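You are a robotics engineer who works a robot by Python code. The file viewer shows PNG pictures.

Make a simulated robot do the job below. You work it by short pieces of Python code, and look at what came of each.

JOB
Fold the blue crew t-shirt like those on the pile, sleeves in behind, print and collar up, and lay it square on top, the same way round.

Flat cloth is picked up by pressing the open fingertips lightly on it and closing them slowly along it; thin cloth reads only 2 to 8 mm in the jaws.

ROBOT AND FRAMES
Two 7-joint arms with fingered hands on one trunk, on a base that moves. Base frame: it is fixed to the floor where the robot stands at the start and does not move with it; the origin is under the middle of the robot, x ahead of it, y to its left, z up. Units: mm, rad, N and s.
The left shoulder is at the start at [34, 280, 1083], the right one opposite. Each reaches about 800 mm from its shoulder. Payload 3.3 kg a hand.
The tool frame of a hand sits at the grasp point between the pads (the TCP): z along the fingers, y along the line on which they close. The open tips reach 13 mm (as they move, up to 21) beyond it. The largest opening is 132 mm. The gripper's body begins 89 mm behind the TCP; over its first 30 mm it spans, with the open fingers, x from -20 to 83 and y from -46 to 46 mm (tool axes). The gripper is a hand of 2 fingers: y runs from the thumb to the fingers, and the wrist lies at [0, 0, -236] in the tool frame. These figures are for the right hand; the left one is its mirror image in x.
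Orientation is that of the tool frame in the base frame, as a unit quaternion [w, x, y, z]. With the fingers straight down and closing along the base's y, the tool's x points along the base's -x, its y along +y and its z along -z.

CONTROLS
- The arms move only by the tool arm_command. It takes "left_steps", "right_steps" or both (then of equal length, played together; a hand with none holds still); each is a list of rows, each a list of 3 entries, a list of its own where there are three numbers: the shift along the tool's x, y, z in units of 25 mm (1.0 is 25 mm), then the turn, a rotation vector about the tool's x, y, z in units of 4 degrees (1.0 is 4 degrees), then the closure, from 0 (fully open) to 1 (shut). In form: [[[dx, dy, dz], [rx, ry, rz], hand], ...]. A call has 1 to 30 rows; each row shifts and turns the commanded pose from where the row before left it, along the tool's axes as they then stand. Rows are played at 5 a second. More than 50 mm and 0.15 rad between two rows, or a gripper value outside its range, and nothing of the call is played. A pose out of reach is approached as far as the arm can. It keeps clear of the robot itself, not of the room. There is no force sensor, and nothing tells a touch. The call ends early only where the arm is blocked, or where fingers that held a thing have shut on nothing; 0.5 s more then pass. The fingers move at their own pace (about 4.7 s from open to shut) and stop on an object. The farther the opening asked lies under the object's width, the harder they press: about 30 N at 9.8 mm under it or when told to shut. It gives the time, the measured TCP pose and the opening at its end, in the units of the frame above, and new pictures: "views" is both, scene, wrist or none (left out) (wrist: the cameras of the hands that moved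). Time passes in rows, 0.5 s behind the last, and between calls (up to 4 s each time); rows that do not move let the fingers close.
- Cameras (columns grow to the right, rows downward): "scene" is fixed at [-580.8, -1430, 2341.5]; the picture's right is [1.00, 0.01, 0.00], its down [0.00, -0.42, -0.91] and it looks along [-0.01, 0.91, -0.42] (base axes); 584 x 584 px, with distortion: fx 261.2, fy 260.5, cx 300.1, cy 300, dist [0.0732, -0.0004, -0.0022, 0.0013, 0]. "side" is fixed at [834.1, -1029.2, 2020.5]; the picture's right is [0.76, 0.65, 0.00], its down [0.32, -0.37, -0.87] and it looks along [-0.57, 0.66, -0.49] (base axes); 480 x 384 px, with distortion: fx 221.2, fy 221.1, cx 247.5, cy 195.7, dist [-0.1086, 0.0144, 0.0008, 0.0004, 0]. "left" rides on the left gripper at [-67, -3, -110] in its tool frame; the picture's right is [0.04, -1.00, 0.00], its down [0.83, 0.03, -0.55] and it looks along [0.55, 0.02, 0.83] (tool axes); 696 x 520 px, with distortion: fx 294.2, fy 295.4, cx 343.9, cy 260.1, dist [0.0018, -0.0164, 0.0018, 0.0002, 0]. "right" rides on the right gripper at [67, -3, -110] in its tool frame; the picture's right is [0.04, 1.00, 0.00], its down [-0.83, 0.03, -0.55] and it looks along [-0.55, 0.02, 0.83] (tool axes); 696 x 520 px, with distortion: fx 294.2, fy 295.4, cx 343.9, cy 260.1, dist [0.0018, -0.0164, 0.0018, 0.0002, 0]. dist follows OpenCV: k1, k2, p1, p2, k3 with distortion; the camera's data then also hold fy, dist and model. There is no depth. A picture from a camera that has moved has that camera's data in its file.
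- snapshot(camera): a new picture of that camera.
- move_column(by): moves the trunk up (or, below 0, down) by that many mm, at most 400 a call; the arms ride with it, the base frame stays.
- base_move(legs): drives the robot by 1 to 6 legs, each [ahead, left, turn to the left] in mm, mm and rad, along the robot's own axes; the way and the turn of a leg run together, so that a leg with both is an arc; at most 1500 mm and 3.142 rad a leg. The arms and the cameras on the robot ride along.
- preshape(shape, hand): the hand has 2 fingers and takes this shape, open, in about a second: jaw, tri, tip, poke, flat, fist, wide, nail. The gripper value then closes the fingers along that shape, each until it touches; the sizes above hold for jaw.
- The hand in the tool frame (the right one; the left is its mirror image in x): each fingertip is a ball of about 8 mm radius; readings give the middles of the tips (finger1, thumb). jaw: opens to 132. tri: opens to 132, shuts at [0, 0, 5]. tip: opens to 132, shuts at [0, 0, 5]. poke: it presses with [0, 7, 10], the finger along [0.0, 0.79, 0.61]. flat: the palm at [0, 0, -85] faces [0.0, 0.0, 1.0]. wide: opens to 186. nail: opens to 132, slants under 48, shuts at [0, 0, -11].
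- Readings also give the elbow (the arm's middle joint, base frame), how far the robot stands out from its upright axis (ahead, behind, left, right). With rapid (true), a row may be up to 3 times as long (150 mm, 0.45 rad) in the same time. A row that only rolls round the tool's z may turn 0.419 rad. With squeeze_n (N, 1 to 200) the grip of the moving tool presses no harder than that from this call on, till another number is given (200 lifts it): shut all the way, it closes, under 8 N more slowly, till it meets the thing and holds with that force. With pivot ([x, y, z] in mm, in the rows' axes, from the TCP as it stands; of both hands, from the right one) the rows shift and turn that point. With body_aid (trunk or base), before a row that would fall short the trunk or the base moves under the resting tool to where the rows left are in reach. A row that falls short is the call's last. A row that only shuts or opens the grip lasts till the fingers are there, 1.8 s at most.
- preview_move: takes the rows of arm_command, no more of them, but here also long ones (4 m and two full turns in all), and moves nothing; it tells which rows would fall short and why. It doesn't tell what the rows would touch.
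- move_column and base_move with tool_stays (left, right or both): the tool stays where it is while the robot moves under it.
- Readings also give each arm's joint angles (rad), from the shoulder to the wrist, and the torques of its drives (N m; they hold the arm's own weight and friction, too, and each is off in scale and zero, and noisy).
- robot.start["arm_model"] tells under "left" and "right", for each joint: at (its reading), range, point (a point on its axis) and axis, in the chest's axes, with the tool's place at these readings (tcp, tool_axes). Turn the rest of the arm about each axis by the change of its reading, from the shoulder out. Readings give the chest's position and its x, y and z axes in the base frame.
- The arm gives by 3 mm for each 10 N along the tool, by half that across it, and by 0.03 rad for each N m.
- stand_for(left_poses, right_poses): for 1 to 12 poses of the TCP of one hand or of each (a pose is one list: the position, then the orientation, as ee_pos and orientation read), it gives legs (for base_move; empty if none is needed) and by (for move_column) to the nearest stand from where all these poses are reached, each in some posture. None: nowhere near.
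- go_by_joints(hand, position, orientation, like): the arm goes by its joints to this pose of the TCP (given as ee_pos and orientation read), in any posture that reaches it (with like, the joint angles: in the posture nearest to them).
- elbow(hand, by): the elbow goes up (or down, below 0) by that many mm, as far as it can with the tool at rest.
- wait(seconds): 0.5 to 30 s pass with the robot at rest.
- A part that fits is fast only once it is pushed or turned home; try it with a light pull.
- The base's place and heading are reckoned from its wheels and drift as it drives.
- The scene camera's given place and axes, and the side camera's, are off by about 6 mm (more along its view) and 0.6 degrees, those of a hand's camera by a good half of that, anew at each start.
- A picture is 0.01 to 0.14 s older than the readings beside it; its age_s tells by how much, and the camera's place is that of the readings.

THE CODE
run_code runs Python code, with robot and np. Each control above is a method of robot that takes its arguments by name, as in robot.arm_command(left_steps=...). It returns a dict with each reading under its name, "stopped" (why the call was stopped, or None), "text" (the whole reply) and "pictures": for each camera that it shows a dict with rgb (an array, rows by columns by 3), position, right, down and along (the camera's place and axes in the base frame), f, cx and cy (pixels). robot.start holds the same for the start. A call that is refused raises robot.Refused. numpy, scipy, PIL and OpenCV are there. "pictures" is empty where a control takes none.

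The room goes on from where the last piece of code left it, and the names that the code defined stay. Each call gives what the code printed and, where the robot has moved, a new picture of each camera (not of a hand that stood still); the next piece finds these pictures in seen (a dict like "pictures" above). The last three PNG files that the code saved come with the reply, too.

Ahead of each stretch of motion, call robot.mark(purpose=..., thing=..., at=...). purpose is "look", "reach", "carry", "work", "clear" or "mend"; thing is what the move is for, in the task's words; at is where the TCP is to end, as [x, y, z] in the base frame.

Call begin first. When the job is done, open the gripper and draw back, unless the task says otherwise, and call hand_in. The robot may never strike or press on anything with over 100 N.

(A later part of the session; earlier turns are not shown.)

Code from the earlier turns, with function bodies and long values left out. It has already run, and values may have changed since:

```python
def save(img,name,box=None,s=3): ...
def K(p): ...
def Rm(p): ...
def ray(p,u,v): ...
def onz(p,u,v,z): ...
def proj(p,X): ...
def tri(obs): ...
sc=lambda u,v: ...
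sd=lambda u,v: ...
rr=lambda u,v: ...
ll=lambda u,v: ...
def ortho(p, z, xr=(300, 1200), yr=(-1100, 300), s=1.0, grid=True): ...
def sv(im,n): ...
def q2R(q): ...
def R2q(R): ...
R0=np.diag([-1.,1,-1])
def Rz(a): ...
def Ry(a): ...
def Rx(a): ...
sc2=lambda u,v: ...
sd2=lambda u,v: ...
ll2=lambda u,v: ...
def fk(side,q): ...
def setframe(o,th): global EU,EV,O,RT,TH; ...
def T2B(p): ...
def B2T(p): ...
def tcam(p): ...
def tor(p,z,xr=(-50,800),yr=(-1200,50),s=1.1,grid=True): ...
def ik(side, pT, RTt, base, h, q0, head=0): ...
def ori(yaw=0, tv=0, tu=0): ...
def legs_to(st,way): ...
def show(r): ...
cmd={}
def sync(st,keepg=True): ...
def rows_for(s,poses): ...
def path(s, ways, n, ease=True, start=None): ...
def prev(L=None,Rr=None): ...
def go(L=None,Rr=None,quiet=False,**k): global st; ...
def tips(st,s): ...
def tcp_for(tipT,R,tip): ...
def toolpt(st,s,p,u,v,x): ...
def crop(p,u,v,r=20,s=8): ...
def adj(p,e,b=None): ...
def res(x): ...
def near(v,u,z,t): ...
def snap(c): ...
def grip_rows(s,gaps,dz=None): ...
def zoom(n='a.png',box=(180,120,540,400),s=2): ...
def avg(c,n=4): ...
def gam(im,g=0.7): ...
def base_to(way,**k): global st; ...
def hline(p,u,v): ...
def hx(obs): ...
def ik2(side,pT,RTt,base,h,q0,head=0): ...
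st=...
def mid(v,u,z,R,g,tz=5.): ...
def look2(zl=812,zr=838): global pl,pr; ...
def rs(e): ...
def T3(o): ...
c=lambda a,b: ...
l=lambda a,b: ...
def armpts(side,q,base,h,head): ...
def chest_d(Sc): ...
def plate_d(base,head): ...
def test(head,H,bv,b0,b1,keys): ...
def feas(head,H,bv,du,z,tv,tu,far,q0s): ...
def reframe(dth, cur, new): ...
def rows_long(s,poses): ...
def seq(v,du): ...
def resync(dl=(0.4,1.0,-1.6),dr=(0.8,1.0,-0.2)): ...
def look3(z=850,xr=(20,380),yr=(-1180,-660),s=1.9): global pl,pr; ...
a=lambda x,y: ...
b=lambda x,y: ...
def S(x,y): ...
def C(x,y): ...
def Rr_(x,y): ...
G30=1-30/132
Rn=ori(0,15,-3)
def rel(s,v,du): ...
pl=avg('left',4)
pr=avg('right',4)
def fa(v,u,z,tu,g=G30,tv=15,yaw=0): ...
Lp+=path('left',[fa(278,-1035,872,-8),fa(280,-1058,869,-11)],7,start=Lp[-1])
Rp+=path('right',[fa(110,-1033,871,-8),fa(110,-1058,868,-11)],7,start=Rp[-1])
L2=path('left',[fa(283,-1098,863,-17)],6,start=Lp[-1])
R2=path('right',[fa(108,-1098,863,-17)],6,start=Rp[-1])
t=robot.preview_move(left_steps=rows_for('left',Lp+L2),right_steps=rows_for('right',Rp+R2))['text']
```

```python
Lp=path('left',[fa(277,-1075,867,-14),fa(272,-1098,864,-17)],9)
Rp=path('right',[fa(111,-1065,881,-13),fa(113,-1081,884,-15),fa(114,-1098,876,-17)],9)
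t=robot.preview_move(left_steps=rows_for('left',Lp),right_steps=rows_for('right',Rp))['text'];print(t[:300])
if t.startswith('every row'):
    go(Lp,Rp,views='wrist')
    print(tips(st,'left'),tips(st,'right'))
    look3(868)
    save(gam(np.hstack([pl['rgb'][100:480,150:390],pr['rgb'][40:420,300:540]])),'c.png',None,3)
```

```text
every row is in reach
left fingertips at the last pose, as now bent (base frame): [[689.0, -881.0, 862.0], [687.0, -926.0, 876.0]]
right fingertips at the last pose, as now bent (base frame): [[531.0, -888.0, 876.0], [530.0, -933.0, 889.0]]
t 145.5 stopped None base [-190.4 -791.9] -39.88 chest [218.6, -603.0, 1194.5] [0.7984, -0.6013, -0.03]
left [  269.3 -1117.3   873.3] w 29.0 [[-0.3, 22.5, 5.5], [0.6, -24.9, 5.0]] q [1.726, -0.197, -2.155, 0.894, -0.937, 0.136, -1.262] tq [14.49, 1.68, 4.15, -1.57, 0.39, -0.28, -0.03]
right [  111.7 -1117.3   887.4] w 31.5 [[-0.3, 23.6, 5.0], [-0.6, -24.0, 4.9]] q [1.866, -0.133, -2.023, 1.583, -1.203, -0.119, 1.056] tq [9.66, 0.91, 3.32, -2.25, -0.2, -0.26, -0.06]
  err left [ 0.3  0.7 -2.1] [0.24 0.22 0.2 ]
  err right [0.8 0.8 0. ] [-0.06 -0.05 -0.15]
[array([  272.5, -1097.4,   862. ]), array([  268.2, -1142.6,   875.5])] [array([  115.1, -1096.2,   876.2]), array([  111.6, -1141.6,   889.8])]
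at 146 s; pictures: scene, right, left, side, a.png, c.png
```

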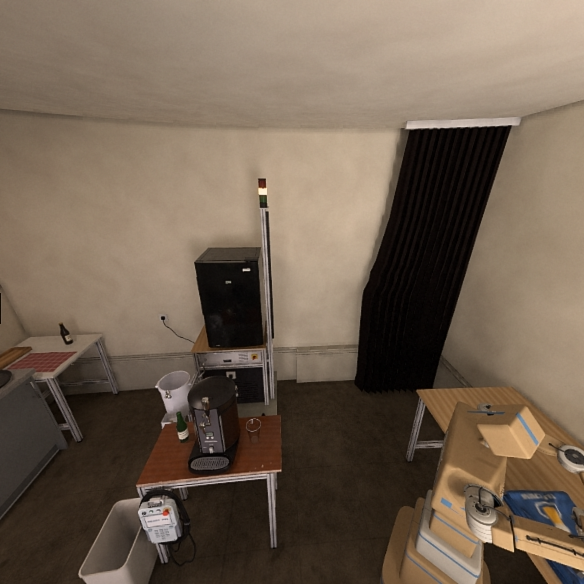

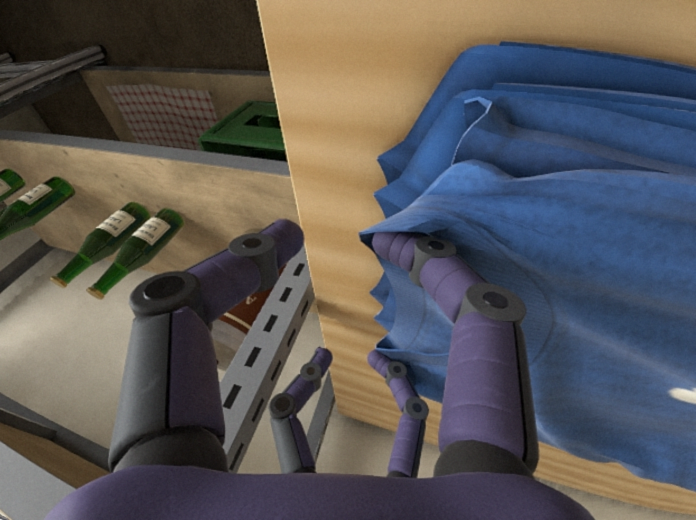

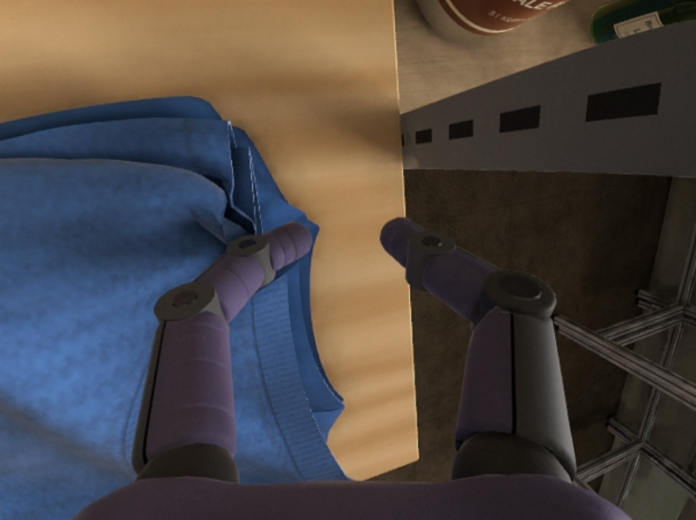

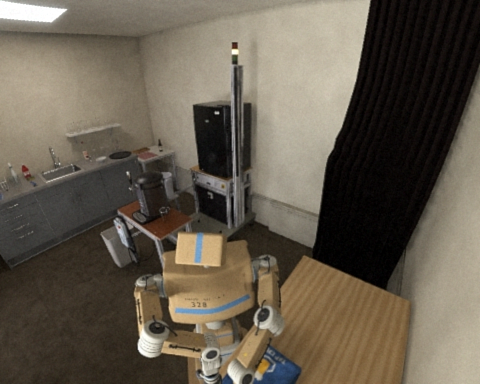

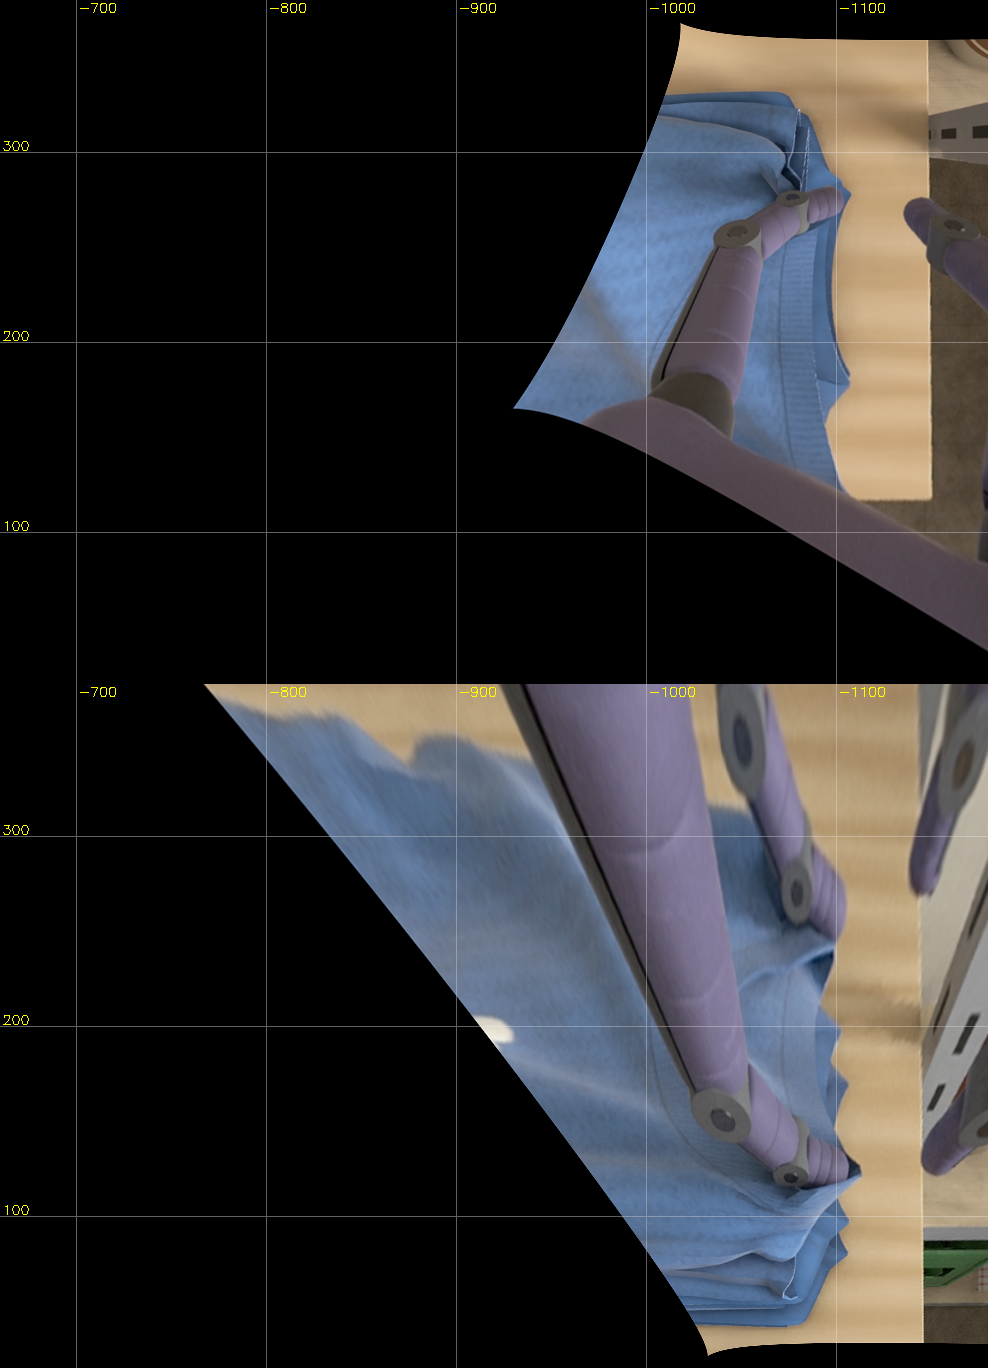

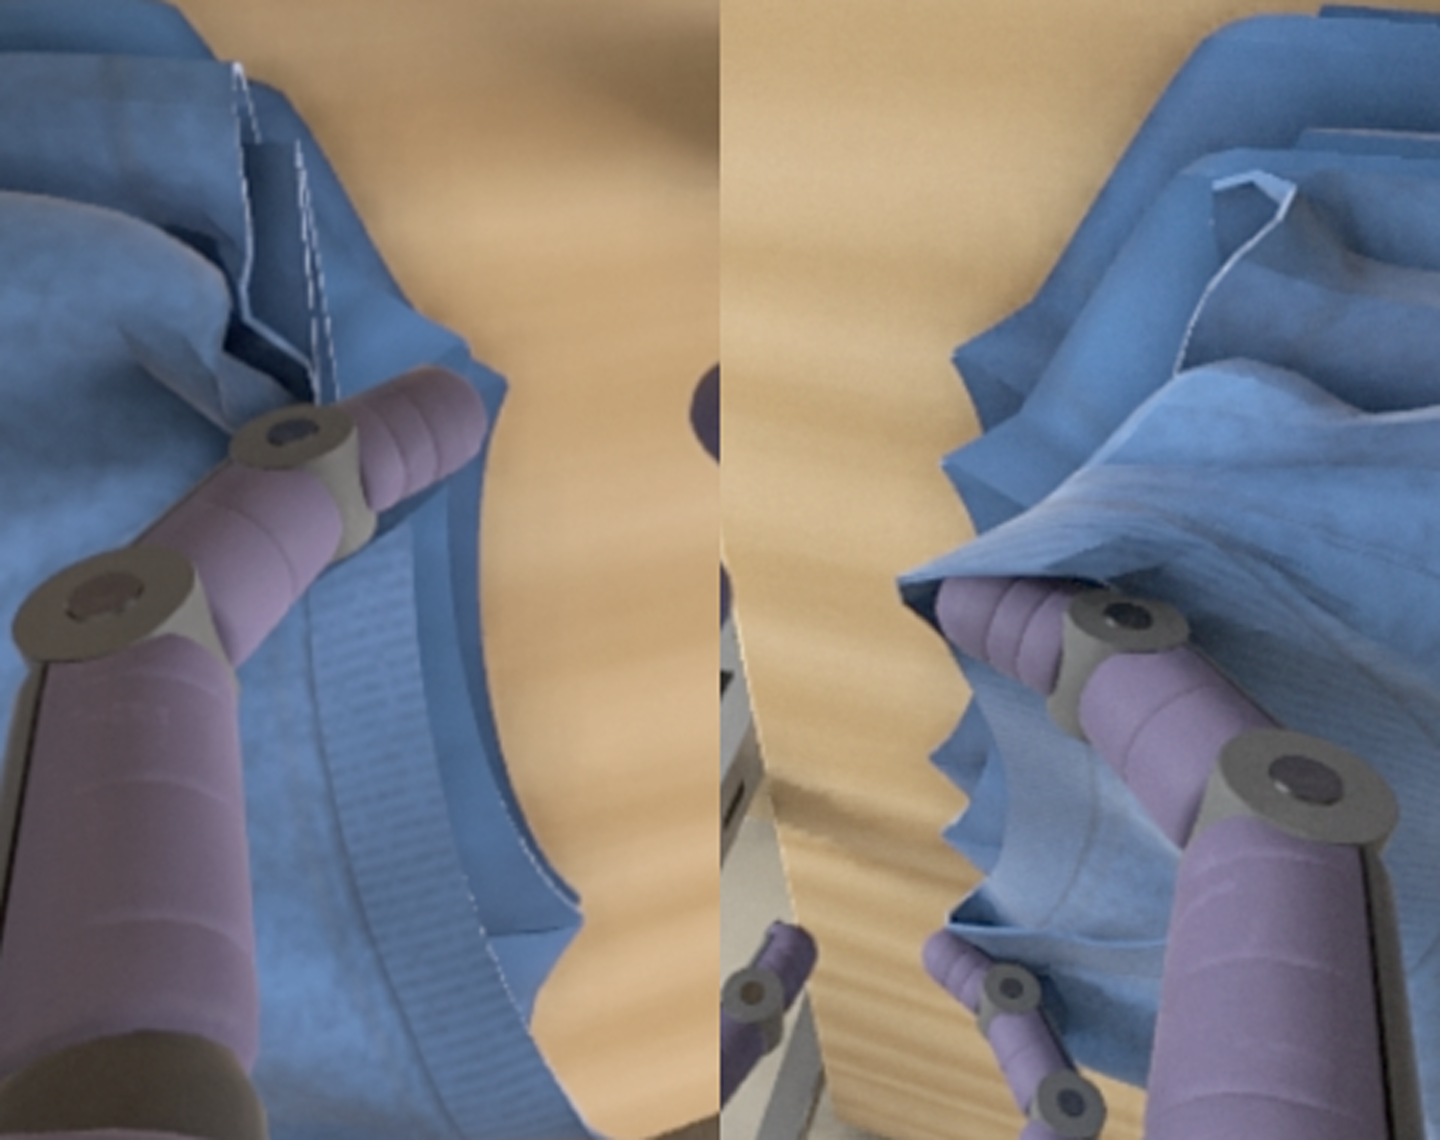

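```python
Lp=path('left',[fa(273,-1097,874,-17),fa(274,-1095,895,-16)],5)
Rp=path('right',[fa(127,-1097,879,-17),fa(131,-1095,900,-16)],5)
Lp+=path('left',[((282,-1085,965),ori(0,15,-11),0.55),((305,-1000,1050),ori(0,13,-2),0.2),((315,-950,1070),ori(0,12,0),0.0)],14,start=Lp[-1])
Rp+=path('right',[((122,-1085,970),ori(0,15,-11),0.55),((112,-1000,1050),ori(0,13,-2),0.2),((108,-950,1070),ori(0,12,0),0.0)],14,start=Rp[-1])
t=robot.preview_move(left_steps=rows_for('left',Lp),right_steps=rows_for('right',Rp))['text'];print(t[:500])
if t.startswith('every row'):
    robot.mark(purpose="clear",thing="blue crew t-shirt: let go and draw back",at=T2B(Lp[-1][0]).tolist())
    go(Lp,Rp,views='wrist')
    look3(865)
    sv(np.vstack([gam(pl['rgb']),gam(pr['rgb'])]),'b.png')
```

```text
right hand would fall short: row 19 (row 19: the arm would meet the robot's body; short by 10.0 mm and 0.0 rad; the last pose is in reach with the trunk moved by -50.0 mm; with body_aid the robot looks for a place from which the rows are in reach)
left fingertips at the last pose, as now bent (base frame): [[724.0, -708.0, 1063.0], [726.0, -755.0, 1064.0]]
right fingertips at the last pose, as now bent (base frame): [[517.0, -717.0, 1065.0], [520.0, -765.0, 1065.0]]
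at 146 s; pictures: scene, side
```

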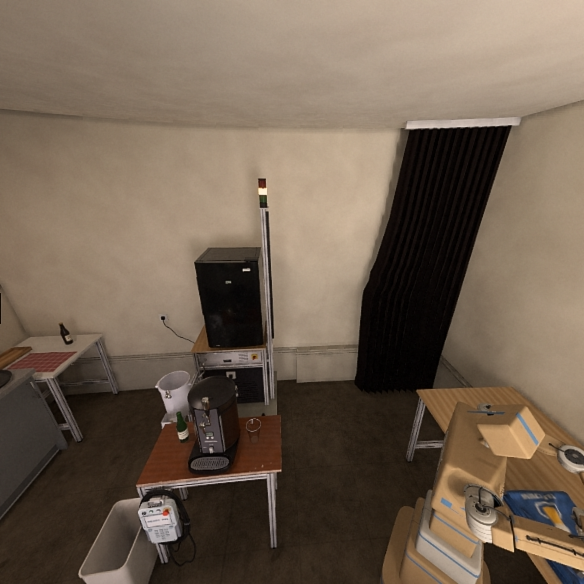

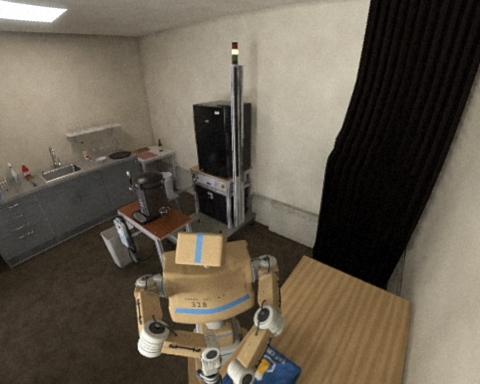

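```python
Lp=path('left',[fa(273,-1097,874,-17),fa(274,-1095,895,-16)],5)
Rp=path('right',[fa(127,-1097,879,-17),fa(131,-1095,900,-16)],5)
Lp+=path('left',[((282,-1085,965),ori(0,15,-11),0.55),((305,-1010,1040),ori(0,13,-2),0.2),((325,-960,1055),ori(0,12,0),0.0)],14,start=Lp[-1])
Rp+=path('right',[((124,-1085,970),ori(0,15,-11),0.55),((122,-1020,1040),ori(0,13,-2),0.2),((125,-980,1055),ori(0,12,0),0.0)],14,start=Rp[-1])
t=robot.preview_move(left_steps=rows_for('left',Lp),right_steps=rows_for('right',Rp))['text'];print(t[:500])
if t.startswith('every row'):
    robot.mark(purpose="clear",thing="blue crew t-shirt: let go and draw back",at=T2B(Lp[-1][0]).tolist())
    go(Lp,Rp,views='wrist')
    look3(865)
    sv(np.vstack([gam(pl['rgb']),gam(pr['rgb'])]),'b.png')
```

```text
right hand would fall short: row 19 (row 19: the arm would meet the robot's body; short by 9.0 mm and 0.0 rad; the last pose is in reach with the trunk moved by -50.0 mm; with body_aid the robot looks for a place from which the rows are in reach)
left fingertips at the last pose, as now bent (base frame): [[735.0, -718.0, 1048.0], [737.0, -765.0, 1049.0]]
right fingertips at the last pose, as now bent (base frame): [[536.0, -746.0, 1050.0], [538.0, -794.0, 1050.0]]
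at 146 s; pictures: scene, side
```

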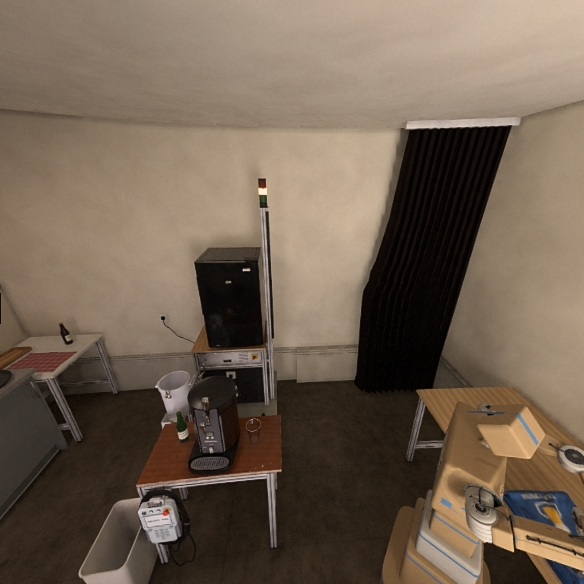

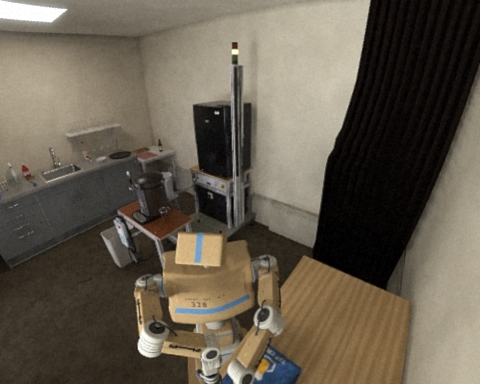

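```python
def mk(le,re):
    Lp=path('left',[fa(273,-1097,874,-17),fa(274,-1095,895,-16)],5)
    Rp=path('right',[fa(127,-1097,879,-17),fa(131,-1095,900,-16)],5)
    Lp+=path('left',[((282,-1085,965),ori(0,15,-11),0.55),(le[0],ori(*le[1]),0.0)],13,start=Lp[-1])
    Rp+=path('right',[((124,-1085,970),ori(0,15,-11),0.55),(re[0],ori(*re[1]),0.0)],13,start=Rp[-1])
    return Lp,Rp
for le,re in [(((325,-960,1055),(0,12,0)),((110,-1020,1055),(0,12,0))),
              (((325,-960,1055),(0,12,0)),((110,-1020,1055),(0,15,5))),
              (((325,-960,1055),(0,12,0)),((100,-1000,1050),(0,20,0))),
              (((320,-980,1050),(0,12,0)),((110,-1000,1030),(0,15,0))),
              (((320,-980,1050),(0,12,0)),((80,-1000,1060),(0,15,5)))]:
    Lp,Rp=mk(le,re)
    print(le,re,robot.preview_move(left_steps=rows_for('left',Lp),right_steps=rows_for('right',Rp))['text'].split('\n')[0][:200])
```

```text
((325, -960, 1055), (0, 12, 0)) ((110, -1020, 1055), (0, 12, 0)) every row is in reach
((325, -960, 1055), (0, 12, 0)) ((110, -1020, 1055), (0, 15, 5)) every row is in reach
((325, -960, 1055), (0, 12, 0)) ((100, -1000, 1050), (0, 20, 0)) every row is in reach
((320, -980, 1050), (0, 12, 0)) ((110, -1000, 1030), (0, 15, 0)) every row is in reach
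((320, -980, 1050), (0, 12, 0)) ((80, -1000, 1060), (0, 15, 5)) every row is in reach
at 146 s; pictures: scene, side
```

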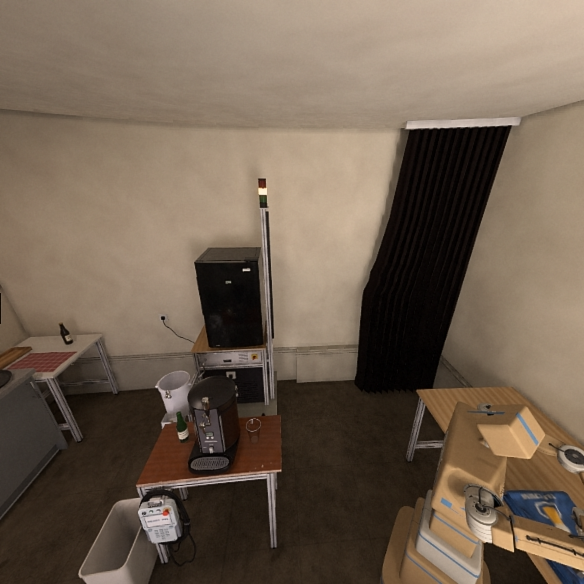

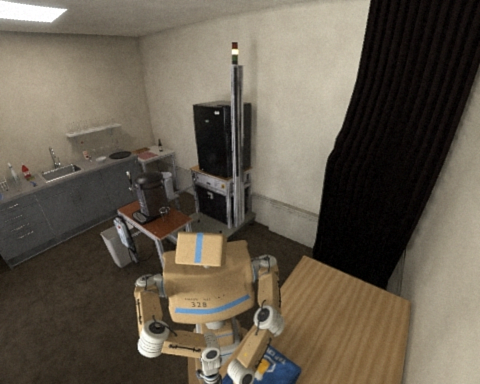

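```python
Lp,Rp=mk(((322,-945,1055),(0,12,0)),((100,-1005,1050),(0,15,0)))
t=robot.preview_move(left_steps=rows_for('left',Lp),right_steps=rows_for('right',Rp))['text'];print(t[:200])
if t.startswith('every row'):
    robot.mark(purpose="clear",thing="blue crew t-shirt: let go and draw back",at=T2B(Lp[-1][0]).tolist())
    go(Lp,Rp,views='wrist')
    look3(865)
    sv(np.vstack([gam(pl['rgb']),gam(pr['rgb'])]),'b.png')
```

```text
every row is in reach
left fingertips at the last pose, as now bent (base frame): [[731.0, -703.0, 1048.0], [733.0, -750.0, 1049.0]]
right fingertips at the last pose, as now bent (base frame): [[512.
t 150.2 stopped None base [-190.4 -791.9] -39.88 chest [218.6, -602.1, 1193.6] [0.7985, -0.6013, -0.0297]
left [ 322.6 -943.8 1053.7] w 131.5 [[0.8, 74.3, 4.9], [0.2, -75.1, 4.0]] q [2.276, 0.11, -2.22, 1.304, -1.279, 0.585, -1.379] tq [12.4, 1.41, 3.82, -3.07, -0.05, -0.01, -0.14]
right [  101.4 -1003.8  1050.3] w 132.0 [[-0.2, 74.6, 5.5], [0.2, -75.4, 4.8]] q [2.232, -0.068, -1.702, 1.674, -1.19, 0.365, 1.145] tq [7.98, 3.25, 3.65, -4.08, 0.2, -0.14, -0.04]
  err left [ 0.6  1.2 -1.3] [-0.15  0.06 -0.35]
  err right [1.4 1.2 0.3] [-0.27 -0.28 -0.02]
at 150 s; pictures: scene, right, left, side, a.png, b.png
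```

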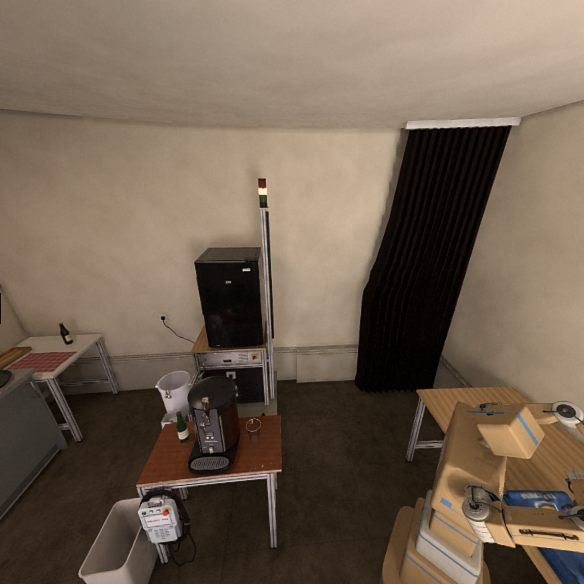

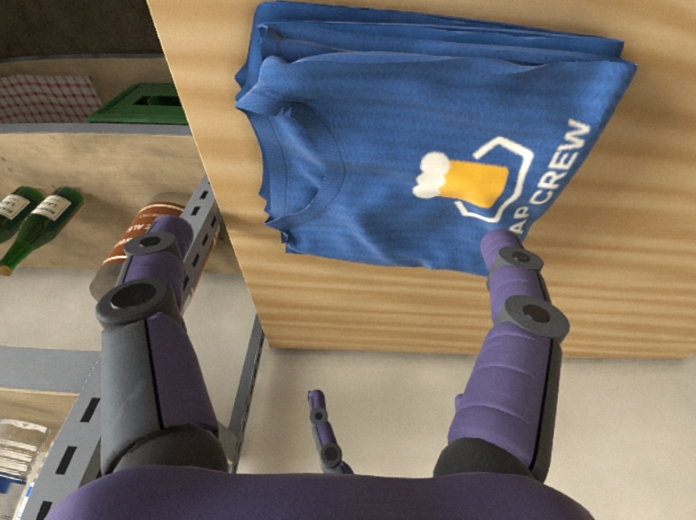

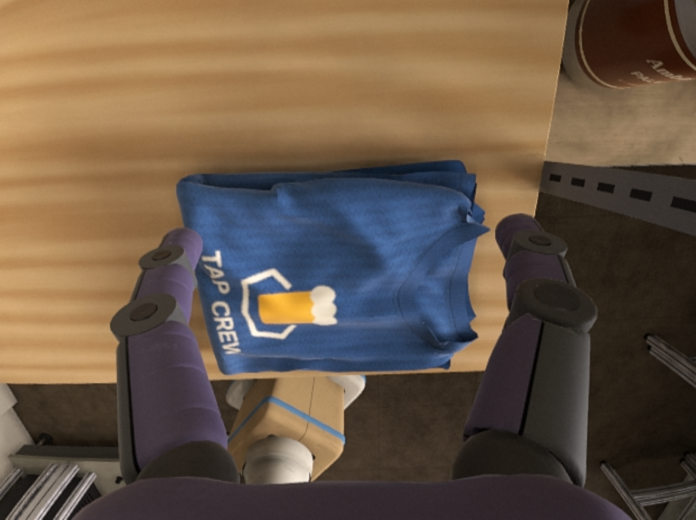

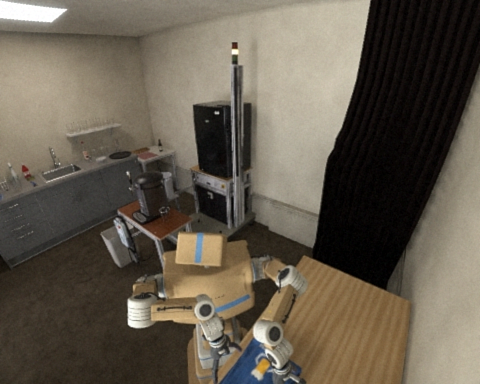

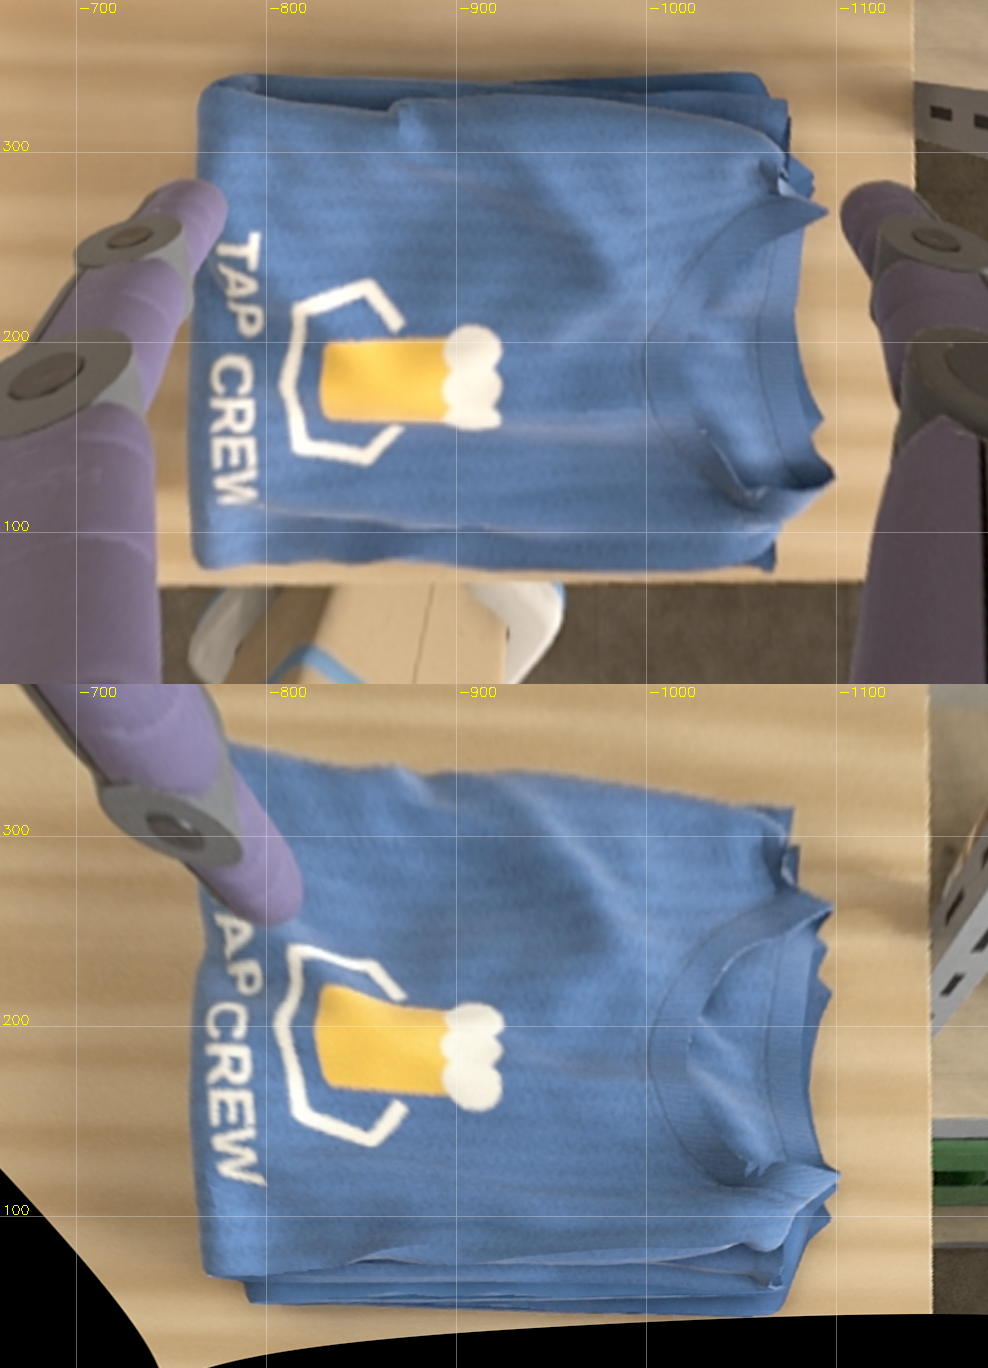

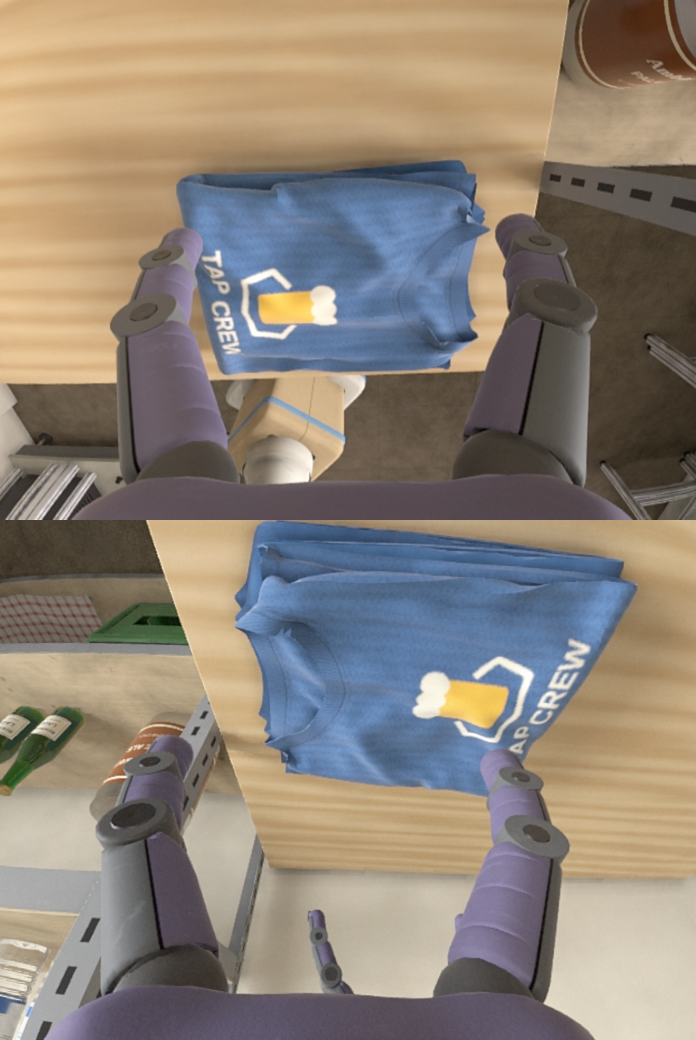

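```python
pl=avg('left',8);pr=avg('right',8)
save(gam(pl['rgb']),'a.png',(160,140,510,390),4)
save(gam(pr['rgb']),'b.png',(220,0,650,290),3)
import cv2
xr=(40,360);yr=(-1130,-740);s=1.5
zs=np.arange(830,915,2.0)
def hp(im):
    g=im.astype(np.float32).mean(2); g=np.log(g+5)
    return cv2.GaussianBlur(g,(0,0),0.9)-cv2.GaussianBlur(g,(0,0),4)
sc=[]
for z in zs:
    a=hp(tor(pl,z,xr,yr,s,False));b=hp(tor(pr,z,xr,yr,s,False))
    f=lambda x:cv2.GaussianBlur(x,(0,0),11)
    sc.append(f(a*b)/np.sqrt(f(a*a)*f(b*b)+1e-12))
sc=np.array(sc);Z=zs[sc.argmax(0)];Cc=sc.max(0)
print(Z.shape)
print('     '+' '.join('%5d'%u for u in range(-770,-1101,-30)))
for v in range(330,59,-20):
    print('%4d '%v+' '.join(('%5d'%Z[int((xr[1]-v)*s),int((yr[1]-u)*s)] if Cc[int((xr[1]-v)*s),int((yr[1]-u)*s)]>0.4 else '    .') for u in range(-770,-1101,-30)))
col=cv2.applyColorMap(((Z-830)/84*255).astype(np.uint8),cv2.COLORMAP_JET)[...,::-1].copy(); col[Cc<0.35]=0
sv(np.hstack([col,gam(tor(pl,868,xr,yr,s))]),'c.png')
```

```text
(480, 585)
      -770  -800  -830  -860  -890  -920  -950  -980 -1010 -1040 -1070 -1100
 330     .     .     .   872   864     .   890   870   862     .     .   888
 310     .     .     .     .     .   884     .     .     .     .     .   838
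 290     .     .     .     .     .   840   882     .     .   832     .     .
 270     .     .     .     .     .     .     .     .     .   852   864     .
 250     .     .     .   866   876   886     .   876     .   860   860     .
 230   840   892   880   868   868   868   860     .     .     .     .     .
 210     .     .   876   872   870   868   858     .     .   858     .     .
 190     .   880   878     .     .   860     .     .     .   854     .     .
 170   870   848   884     .   870   860     .     .     .   864     .   840
 150   870   862   870   864   910   866   880     .     .     .   864   832
 130   864   876   870   864   832     .   846   846     .   832     .     .
 110     .     .   858   860     .   898   890   896   838     .     .     .
  90     .     .     .   840   862   874   864   866   868     .     .     .
  70     .     .     .     .   832     .     .   866   868   840     .   840
at 150 s; pictures: a.png, b.png, c.png
```

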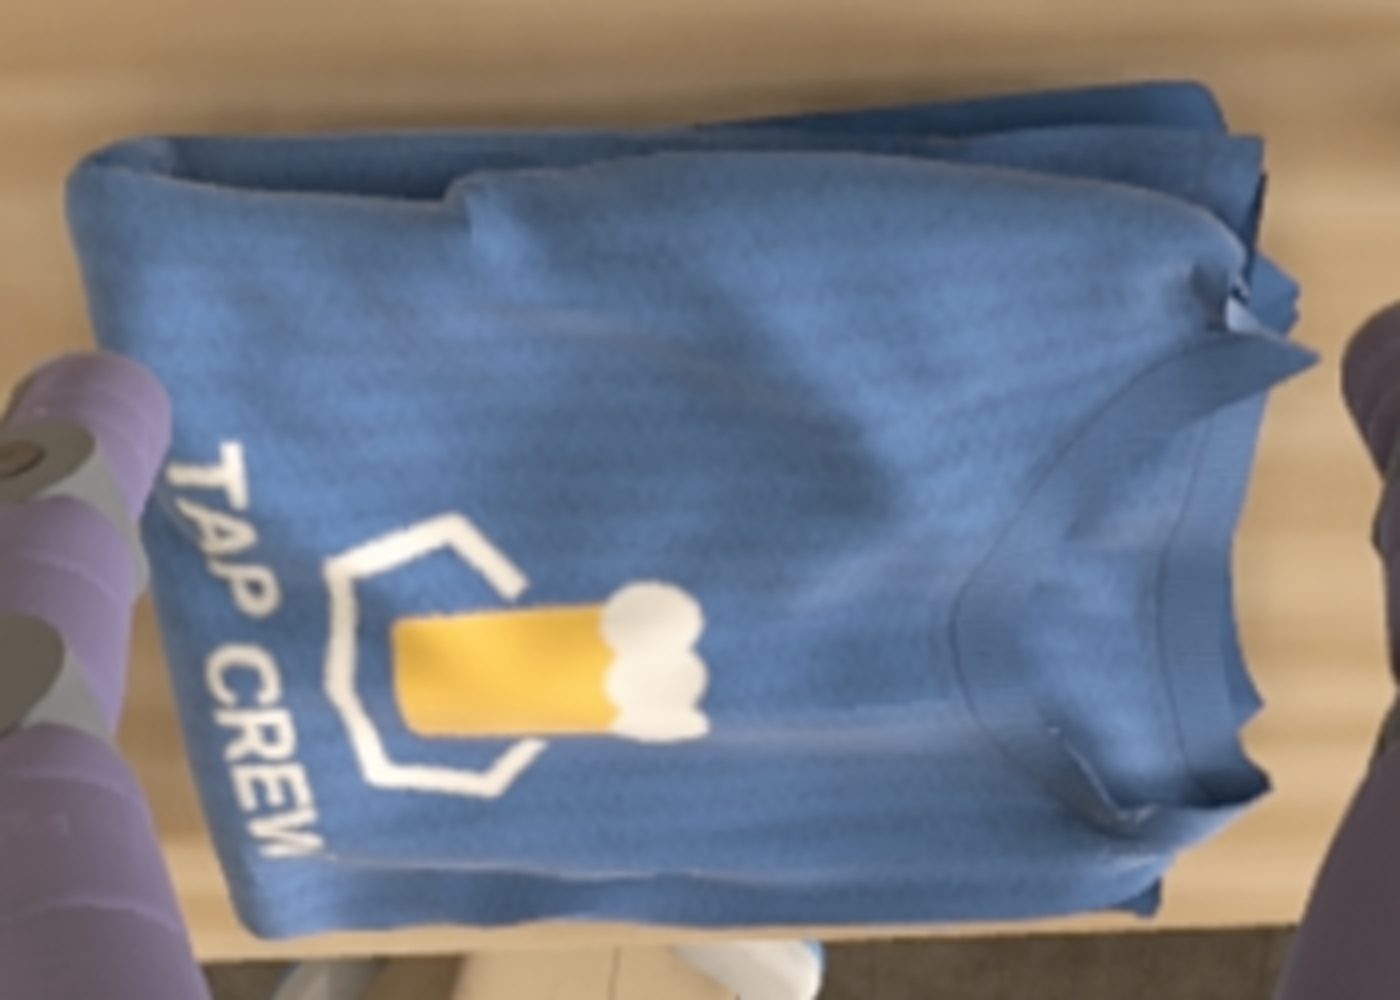

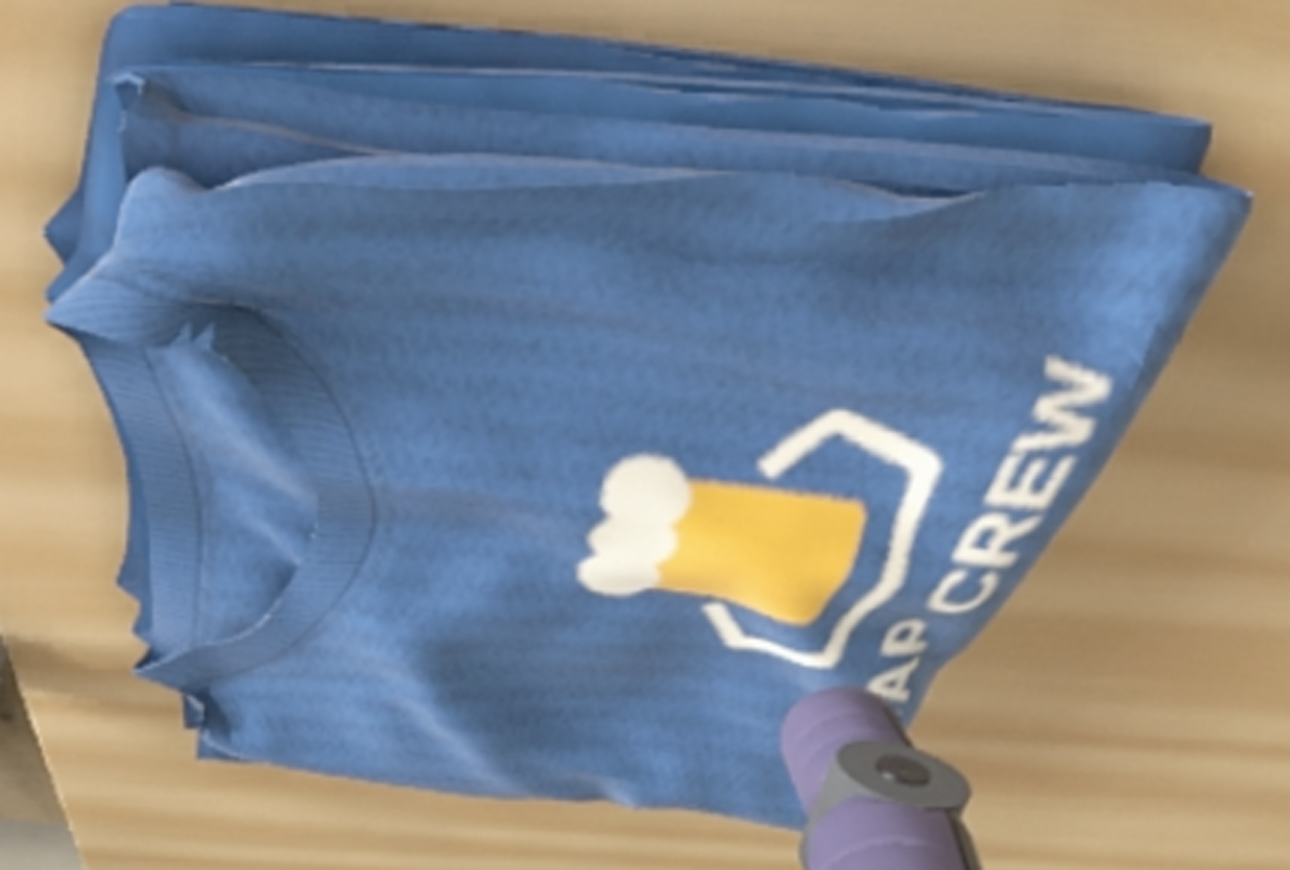

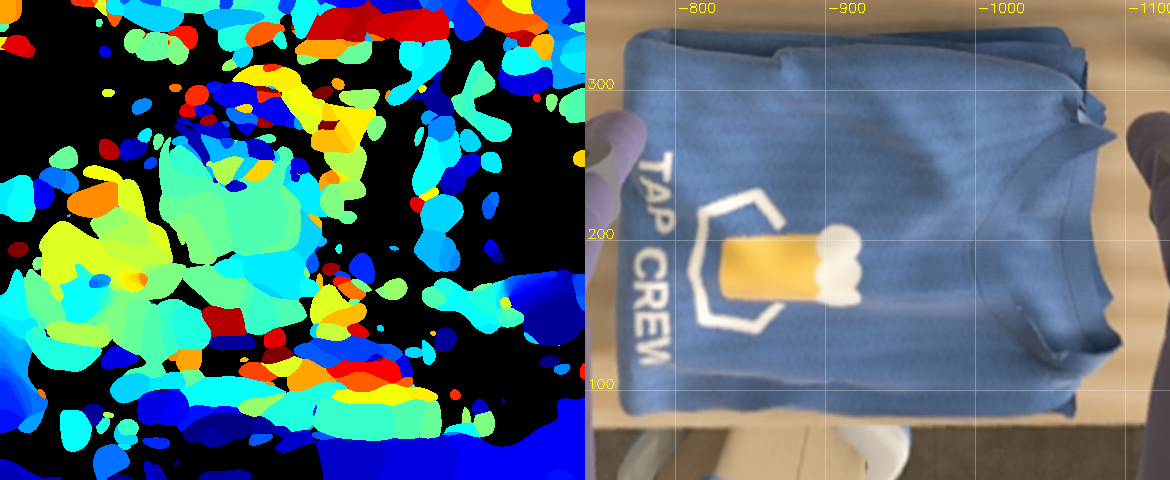

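```python
def A(x,y): return (pl,160+x/4-0.5,140+y/4-0.5)
def Bq(x,y): return (pr,220+x/3-0.5,y/3-0.5)
F={'near fold corner':((262,935),(1250,195)),'far collar tip':((1320,358),(135,670)),'near collar tip':((1271,785),(47,318)),
'hem near':((1157,912),(135,75)),'hem far':((1262,137),(197,757)),'shield far':((328,562),(828,668)),'shield mid':((326,690),(903,590)),
'shield near':((367,783),(942,465)),'mug bottom far':((393,622),(810,625)),'mug bottom near':((412,733),(865,505)),'far edge lump':((462,180),(630,805)),'front collar':((950,635),(376,520)),
'shield far top':((458,512),(733,648)),'shield near top':((493,797),(838,408)),'pile collar tip near':((1265,707),(48,298)),'pile collar tip far':((1298,318),(133,630))}
for k,(a,b) in F.items(): print(k,T3([A(*a),Bq(*b)]))
for z in (860,870): print('far fold corner',z,B2T(onz(*A(80,165),z)).round())
for z in (815,825,835): print('pile near fold corner',z,B2T(onz(*Bq(1211,125),z)).round(), 'pile far shoulder',B2T(onz(*A(1205,85),z)).round(),'pile near shoulder',B2T(onz(*Bq(118,15),z)).round(),B2T(onz(*Bq(135,70),z)).round())
ps=avg('scene',6); pd=avg('side',6)
save(gam(pd['rgb']),'a.png',(205,325,325,384),9)
save(gam(ps['rgb']),'b.png',(490,470,584,584),8)
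```

```text
near fold corner (array([  72., -760.,  853.]), [[-0.3, 0.2], [-0.6, -0.0]])
far collar tip (array([  267., -1099.,   859.]), [[0.4, 0.0], [0.3, -0.1]])
near collar tip (array([  125., -1103.,   858.]), [[0.6, 0.1], [0.8, -0.2]])
hem near (array([   66., -1072.,   848.]), [[-1.5, 0.0], [-2.5, 0.5]])
hem far (array([  326., -1080.,   853.]), [[1.1, -0.1], [0.7, -0.2]])
shield far (array([ 228., -824.,  882.]), [[1.2, -0.4], [1.2, 0.2]])
shield mid (array([ 189., -816.,  885.]), [[0.4, -0.1], [0.5, 0.1]])
shield near (array([ 149., -818.,  874.]), [[0.8, -0.4], [1.2, 0.2]])
mug bottom far (array([ 209., -839.,  882.]), [[1.2, -0.4], [1.3, 0.2]])
mug bottom near (array([ 165., -835.,  872.]), [[1.2, -0.5], [1.6, 0.2]])
far edge lump (array([ 328., -872.,  871.]), [[1.2, -0.3], [0.9, 0.1]])
front collar (array([ 186., -999.,  862.]), [[1.1, -0.1], [1.2, -0.1]])
shield far top (array([ 234., -856.,  866.]), [[-0.0, 0.1], [-0.0, 0.0]])
shield near top (array([ 136., -855.,  865.]), [[1.2, -0.5], [1.8, 0.1]])
pile collar tip near (array([  132., -1114.,   824.]), [[0.4, 0.1], [0.5, -0.1]])
pile collar tip far (array([  270., -1106.,   829.]), [[0.8, 0.0], [0.6, -0.2]])
far fold corner 860 [ 335. -768.  860.]
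far fold corner 870 [ 336. -773.  870.]
pile near fold corner 815 [  63. -753.  815.] pile far shoulder [  337. -1076.   815.] pile near shoulder [   57. -1080.   815.] [   70. -1077.   815.]
pile near fold corner 825 [  61. -761.  825.] pile far shoulder [  338. -1072.   825.] pile near shoulder [   56. -1078.   825.] [   68. -1075.   825.]
pile near fold corner 835 [  59. -768.  835.] pile far shoulder [  339. -1069.   835.] pile near shoulder [   54. -1076.   835.] [   66. -1073.   835.]
at 150 s; pictures: a.png, b.png
```

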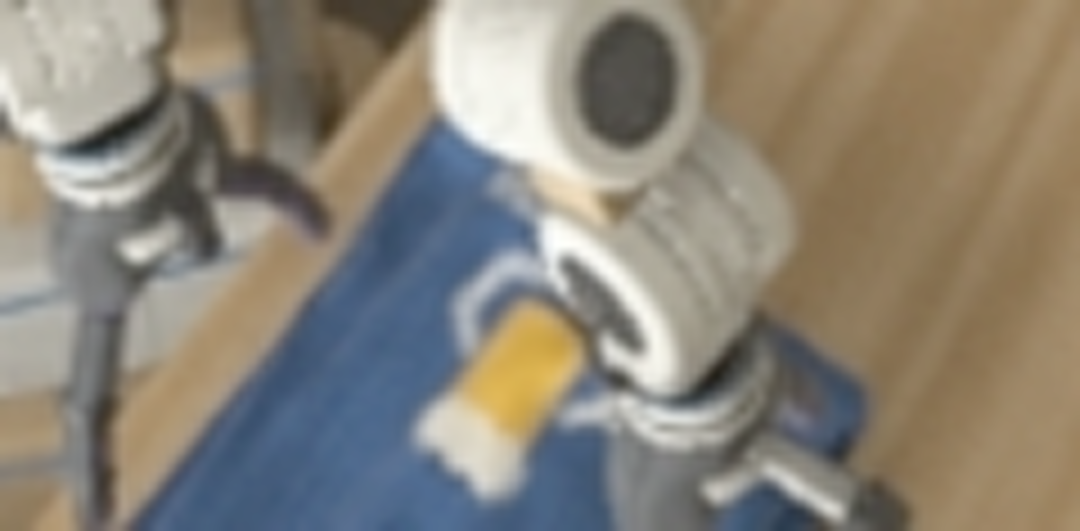

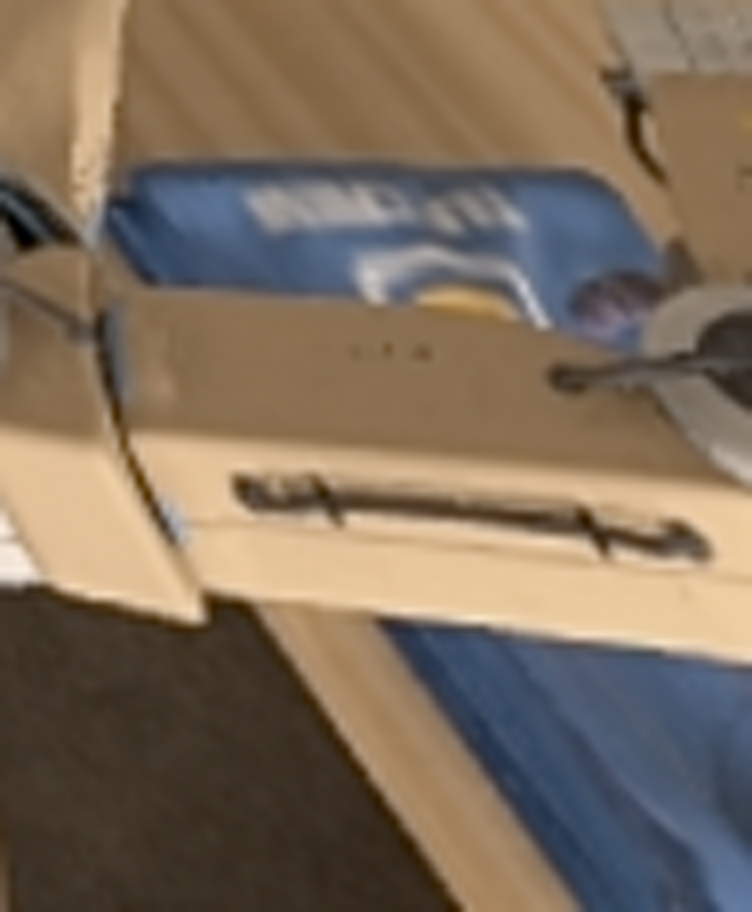

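```python
def patR(lean,yaw=36): return Rz(yaw)@Ry(-lean)@R0
print(patR(8)[:,1],patR(8)[:,2])
for lean in (5,10,15):
    Rq=patR(lean)
    Lp=path('left',[mid(252,-888,960,Rq,0.),mid(242,-880,900,Rq,0.)],9)
    Lp+=path('left',[mid(242,-880,866,Rq,0.)],5,start=Lp[-1])
    print(lean,robot.preview_move(left_steps=rows_for('left',Lp))['text'][:420])
```

```text
[-0.58778525  0.80901699  0.        ] [ 0.1125934   0.0818039  -0.99026807]
5 every row is in reach
left fingertips at the last pose, as now bent (base frame): [[601.0, -607.0, 864.0], [695.0, -723.0, 865.0]]
10 every row is in reach
left fingertips at the last pose, as now bent (base frame): [[602.0, -607.0, 864.0], [695.0, -723.0, 866.0]]
15 every row is in reach
left fingertips at the last pose, as now bent (base frame): [[601.0, -607.0, 864.0], [695.0, -723.0, 865.0]]
at 150 s; pictures: scene, side
```

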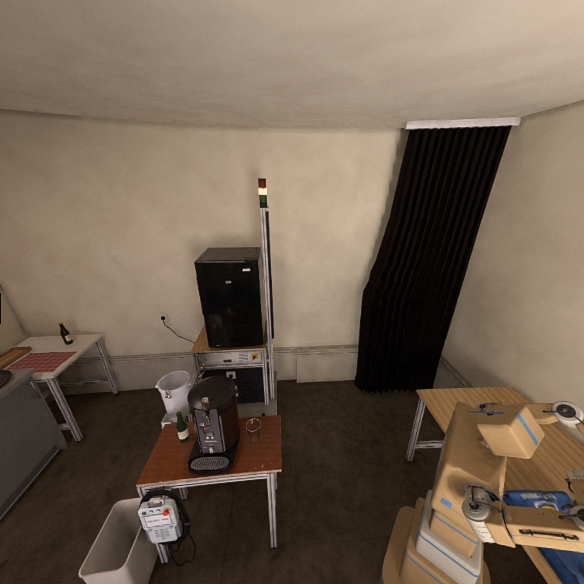

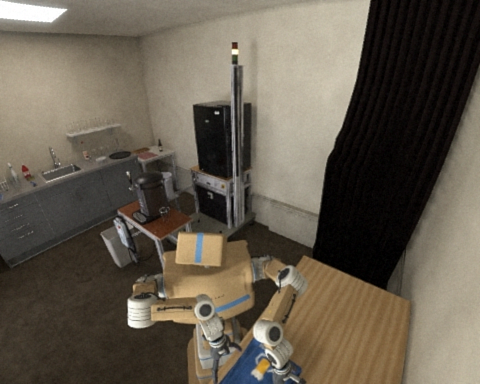

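```python
Rq=patR(6)
Lp=path('left',[mid(252,-888,960,Rq,0.),mid(243,-880,900,Rq,0.)],9)
Lp+=path('left',[mid(243,-880,866,Rq,0.)],5,start=Lp[-1])
Lp+=[Lp[-1]]*2
Lu=path('left',[mid(243,-880,910,Rq,0.),((300,-885,1050),patR(8,25),0.)],11,start=Lp[-1])
t=robot.preview_move(left_steps=rows_for('left',Lp+Lu))['text'];print(t[:200])
if t.startswith('every row'):
    robot.mark(purpose="work",thing="blue crew t-shirt: pat the humps over the sleeves flat",at=T2B(Lp[-1][0]).tolist())
    go(Lp[:-2],None)
    pp=snap('right')
    robot.mark(purpose="clear",thing="blue crew t-shirt: draw the hand back",at=T2B(Lu[-1][0]).tolist())
    go(Lu,None,views='wrist')
    look3(865)
    sv(np.vstack([gam(pp['rgb'][:330]),gam(pr['rgb'][:330]),gam(pl['rgb'])]),'b.png')
```

```text
every row is in reach
left fingertips at the last pose, as now bent (base frame): [[672.0, -601.0, 1043.0], [742.0, -733.0, 1045.0]]
t 153.2 stopped None base [-190.4 -791.9] -39.88 chest [218.7, -601.9, 1193.2] [0.7984, -0.6013, -0.0298]
left [ 243.7 -880.1  869.5] w 131.5 [[0.8, 74.3, 4.9], [0.2, -75.1, 4.0]] q [1.93, 0.274, -2.171, 1.785, -1.117, 0.169, -0.368] tq [12.4, 0.83, 5.13, -0.5, -0.06, 0.0, -0.04]
right [  101.5 -1003.7  1050.1] w 132.0 [[-0.2, 74.6, 5.5], [0.2, -75.4, 4.8]] q [2.232, -0.068, -1.702, 1.674, -1.19, 0.367, 1.143] tq [8.32, 3.74, 3.86, -3.74, 0.12, -0.2, -0.03]
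  err left [ 1.1  0.2 -1.5] [ 0.24 -0.12 -0.25]
  err right [1.5 1.3 0.1] [-0.26 -0.17 -0.01]
t 156.1 stopped None base [-190.4 -791.9] -39.88 chest [218.6, -601.9, 1193.5] [0.7984, -0.6013, -0.0297]
left [ 300.7 -884.2 1049. ] w 131.5 [[0.8, 74.3, 4.9], [0.2, -75.1, 4.0]] q [2.36, 0.255, -2.232, 1.573, -1.264, 0.623, -0.862] tq [11.91, 1.22, 4.45, -2.66, -0.11, -0.04, -0.06]
right [  101.5 -1003.7  1050.1] w 132.0 [[-0.2, 74.6, 5.5], [0.2, -75.4, 4.8]] q [2.232, -0.068, -1.702, 1.674, -1.19, 0.367, 1.143] tq [8.24, 4.09, 3.9, -3.35, 0.13, -0.18, 0.01]
  err left [ 0.7  0.8 -1. ] [-0.07 -0.04 -0.17]
  err right [1.5 1.3 0.1] [-0.26 -0.17 -0.01]
at 156 s; pictures: scene, left, side, a.png, b.png
```

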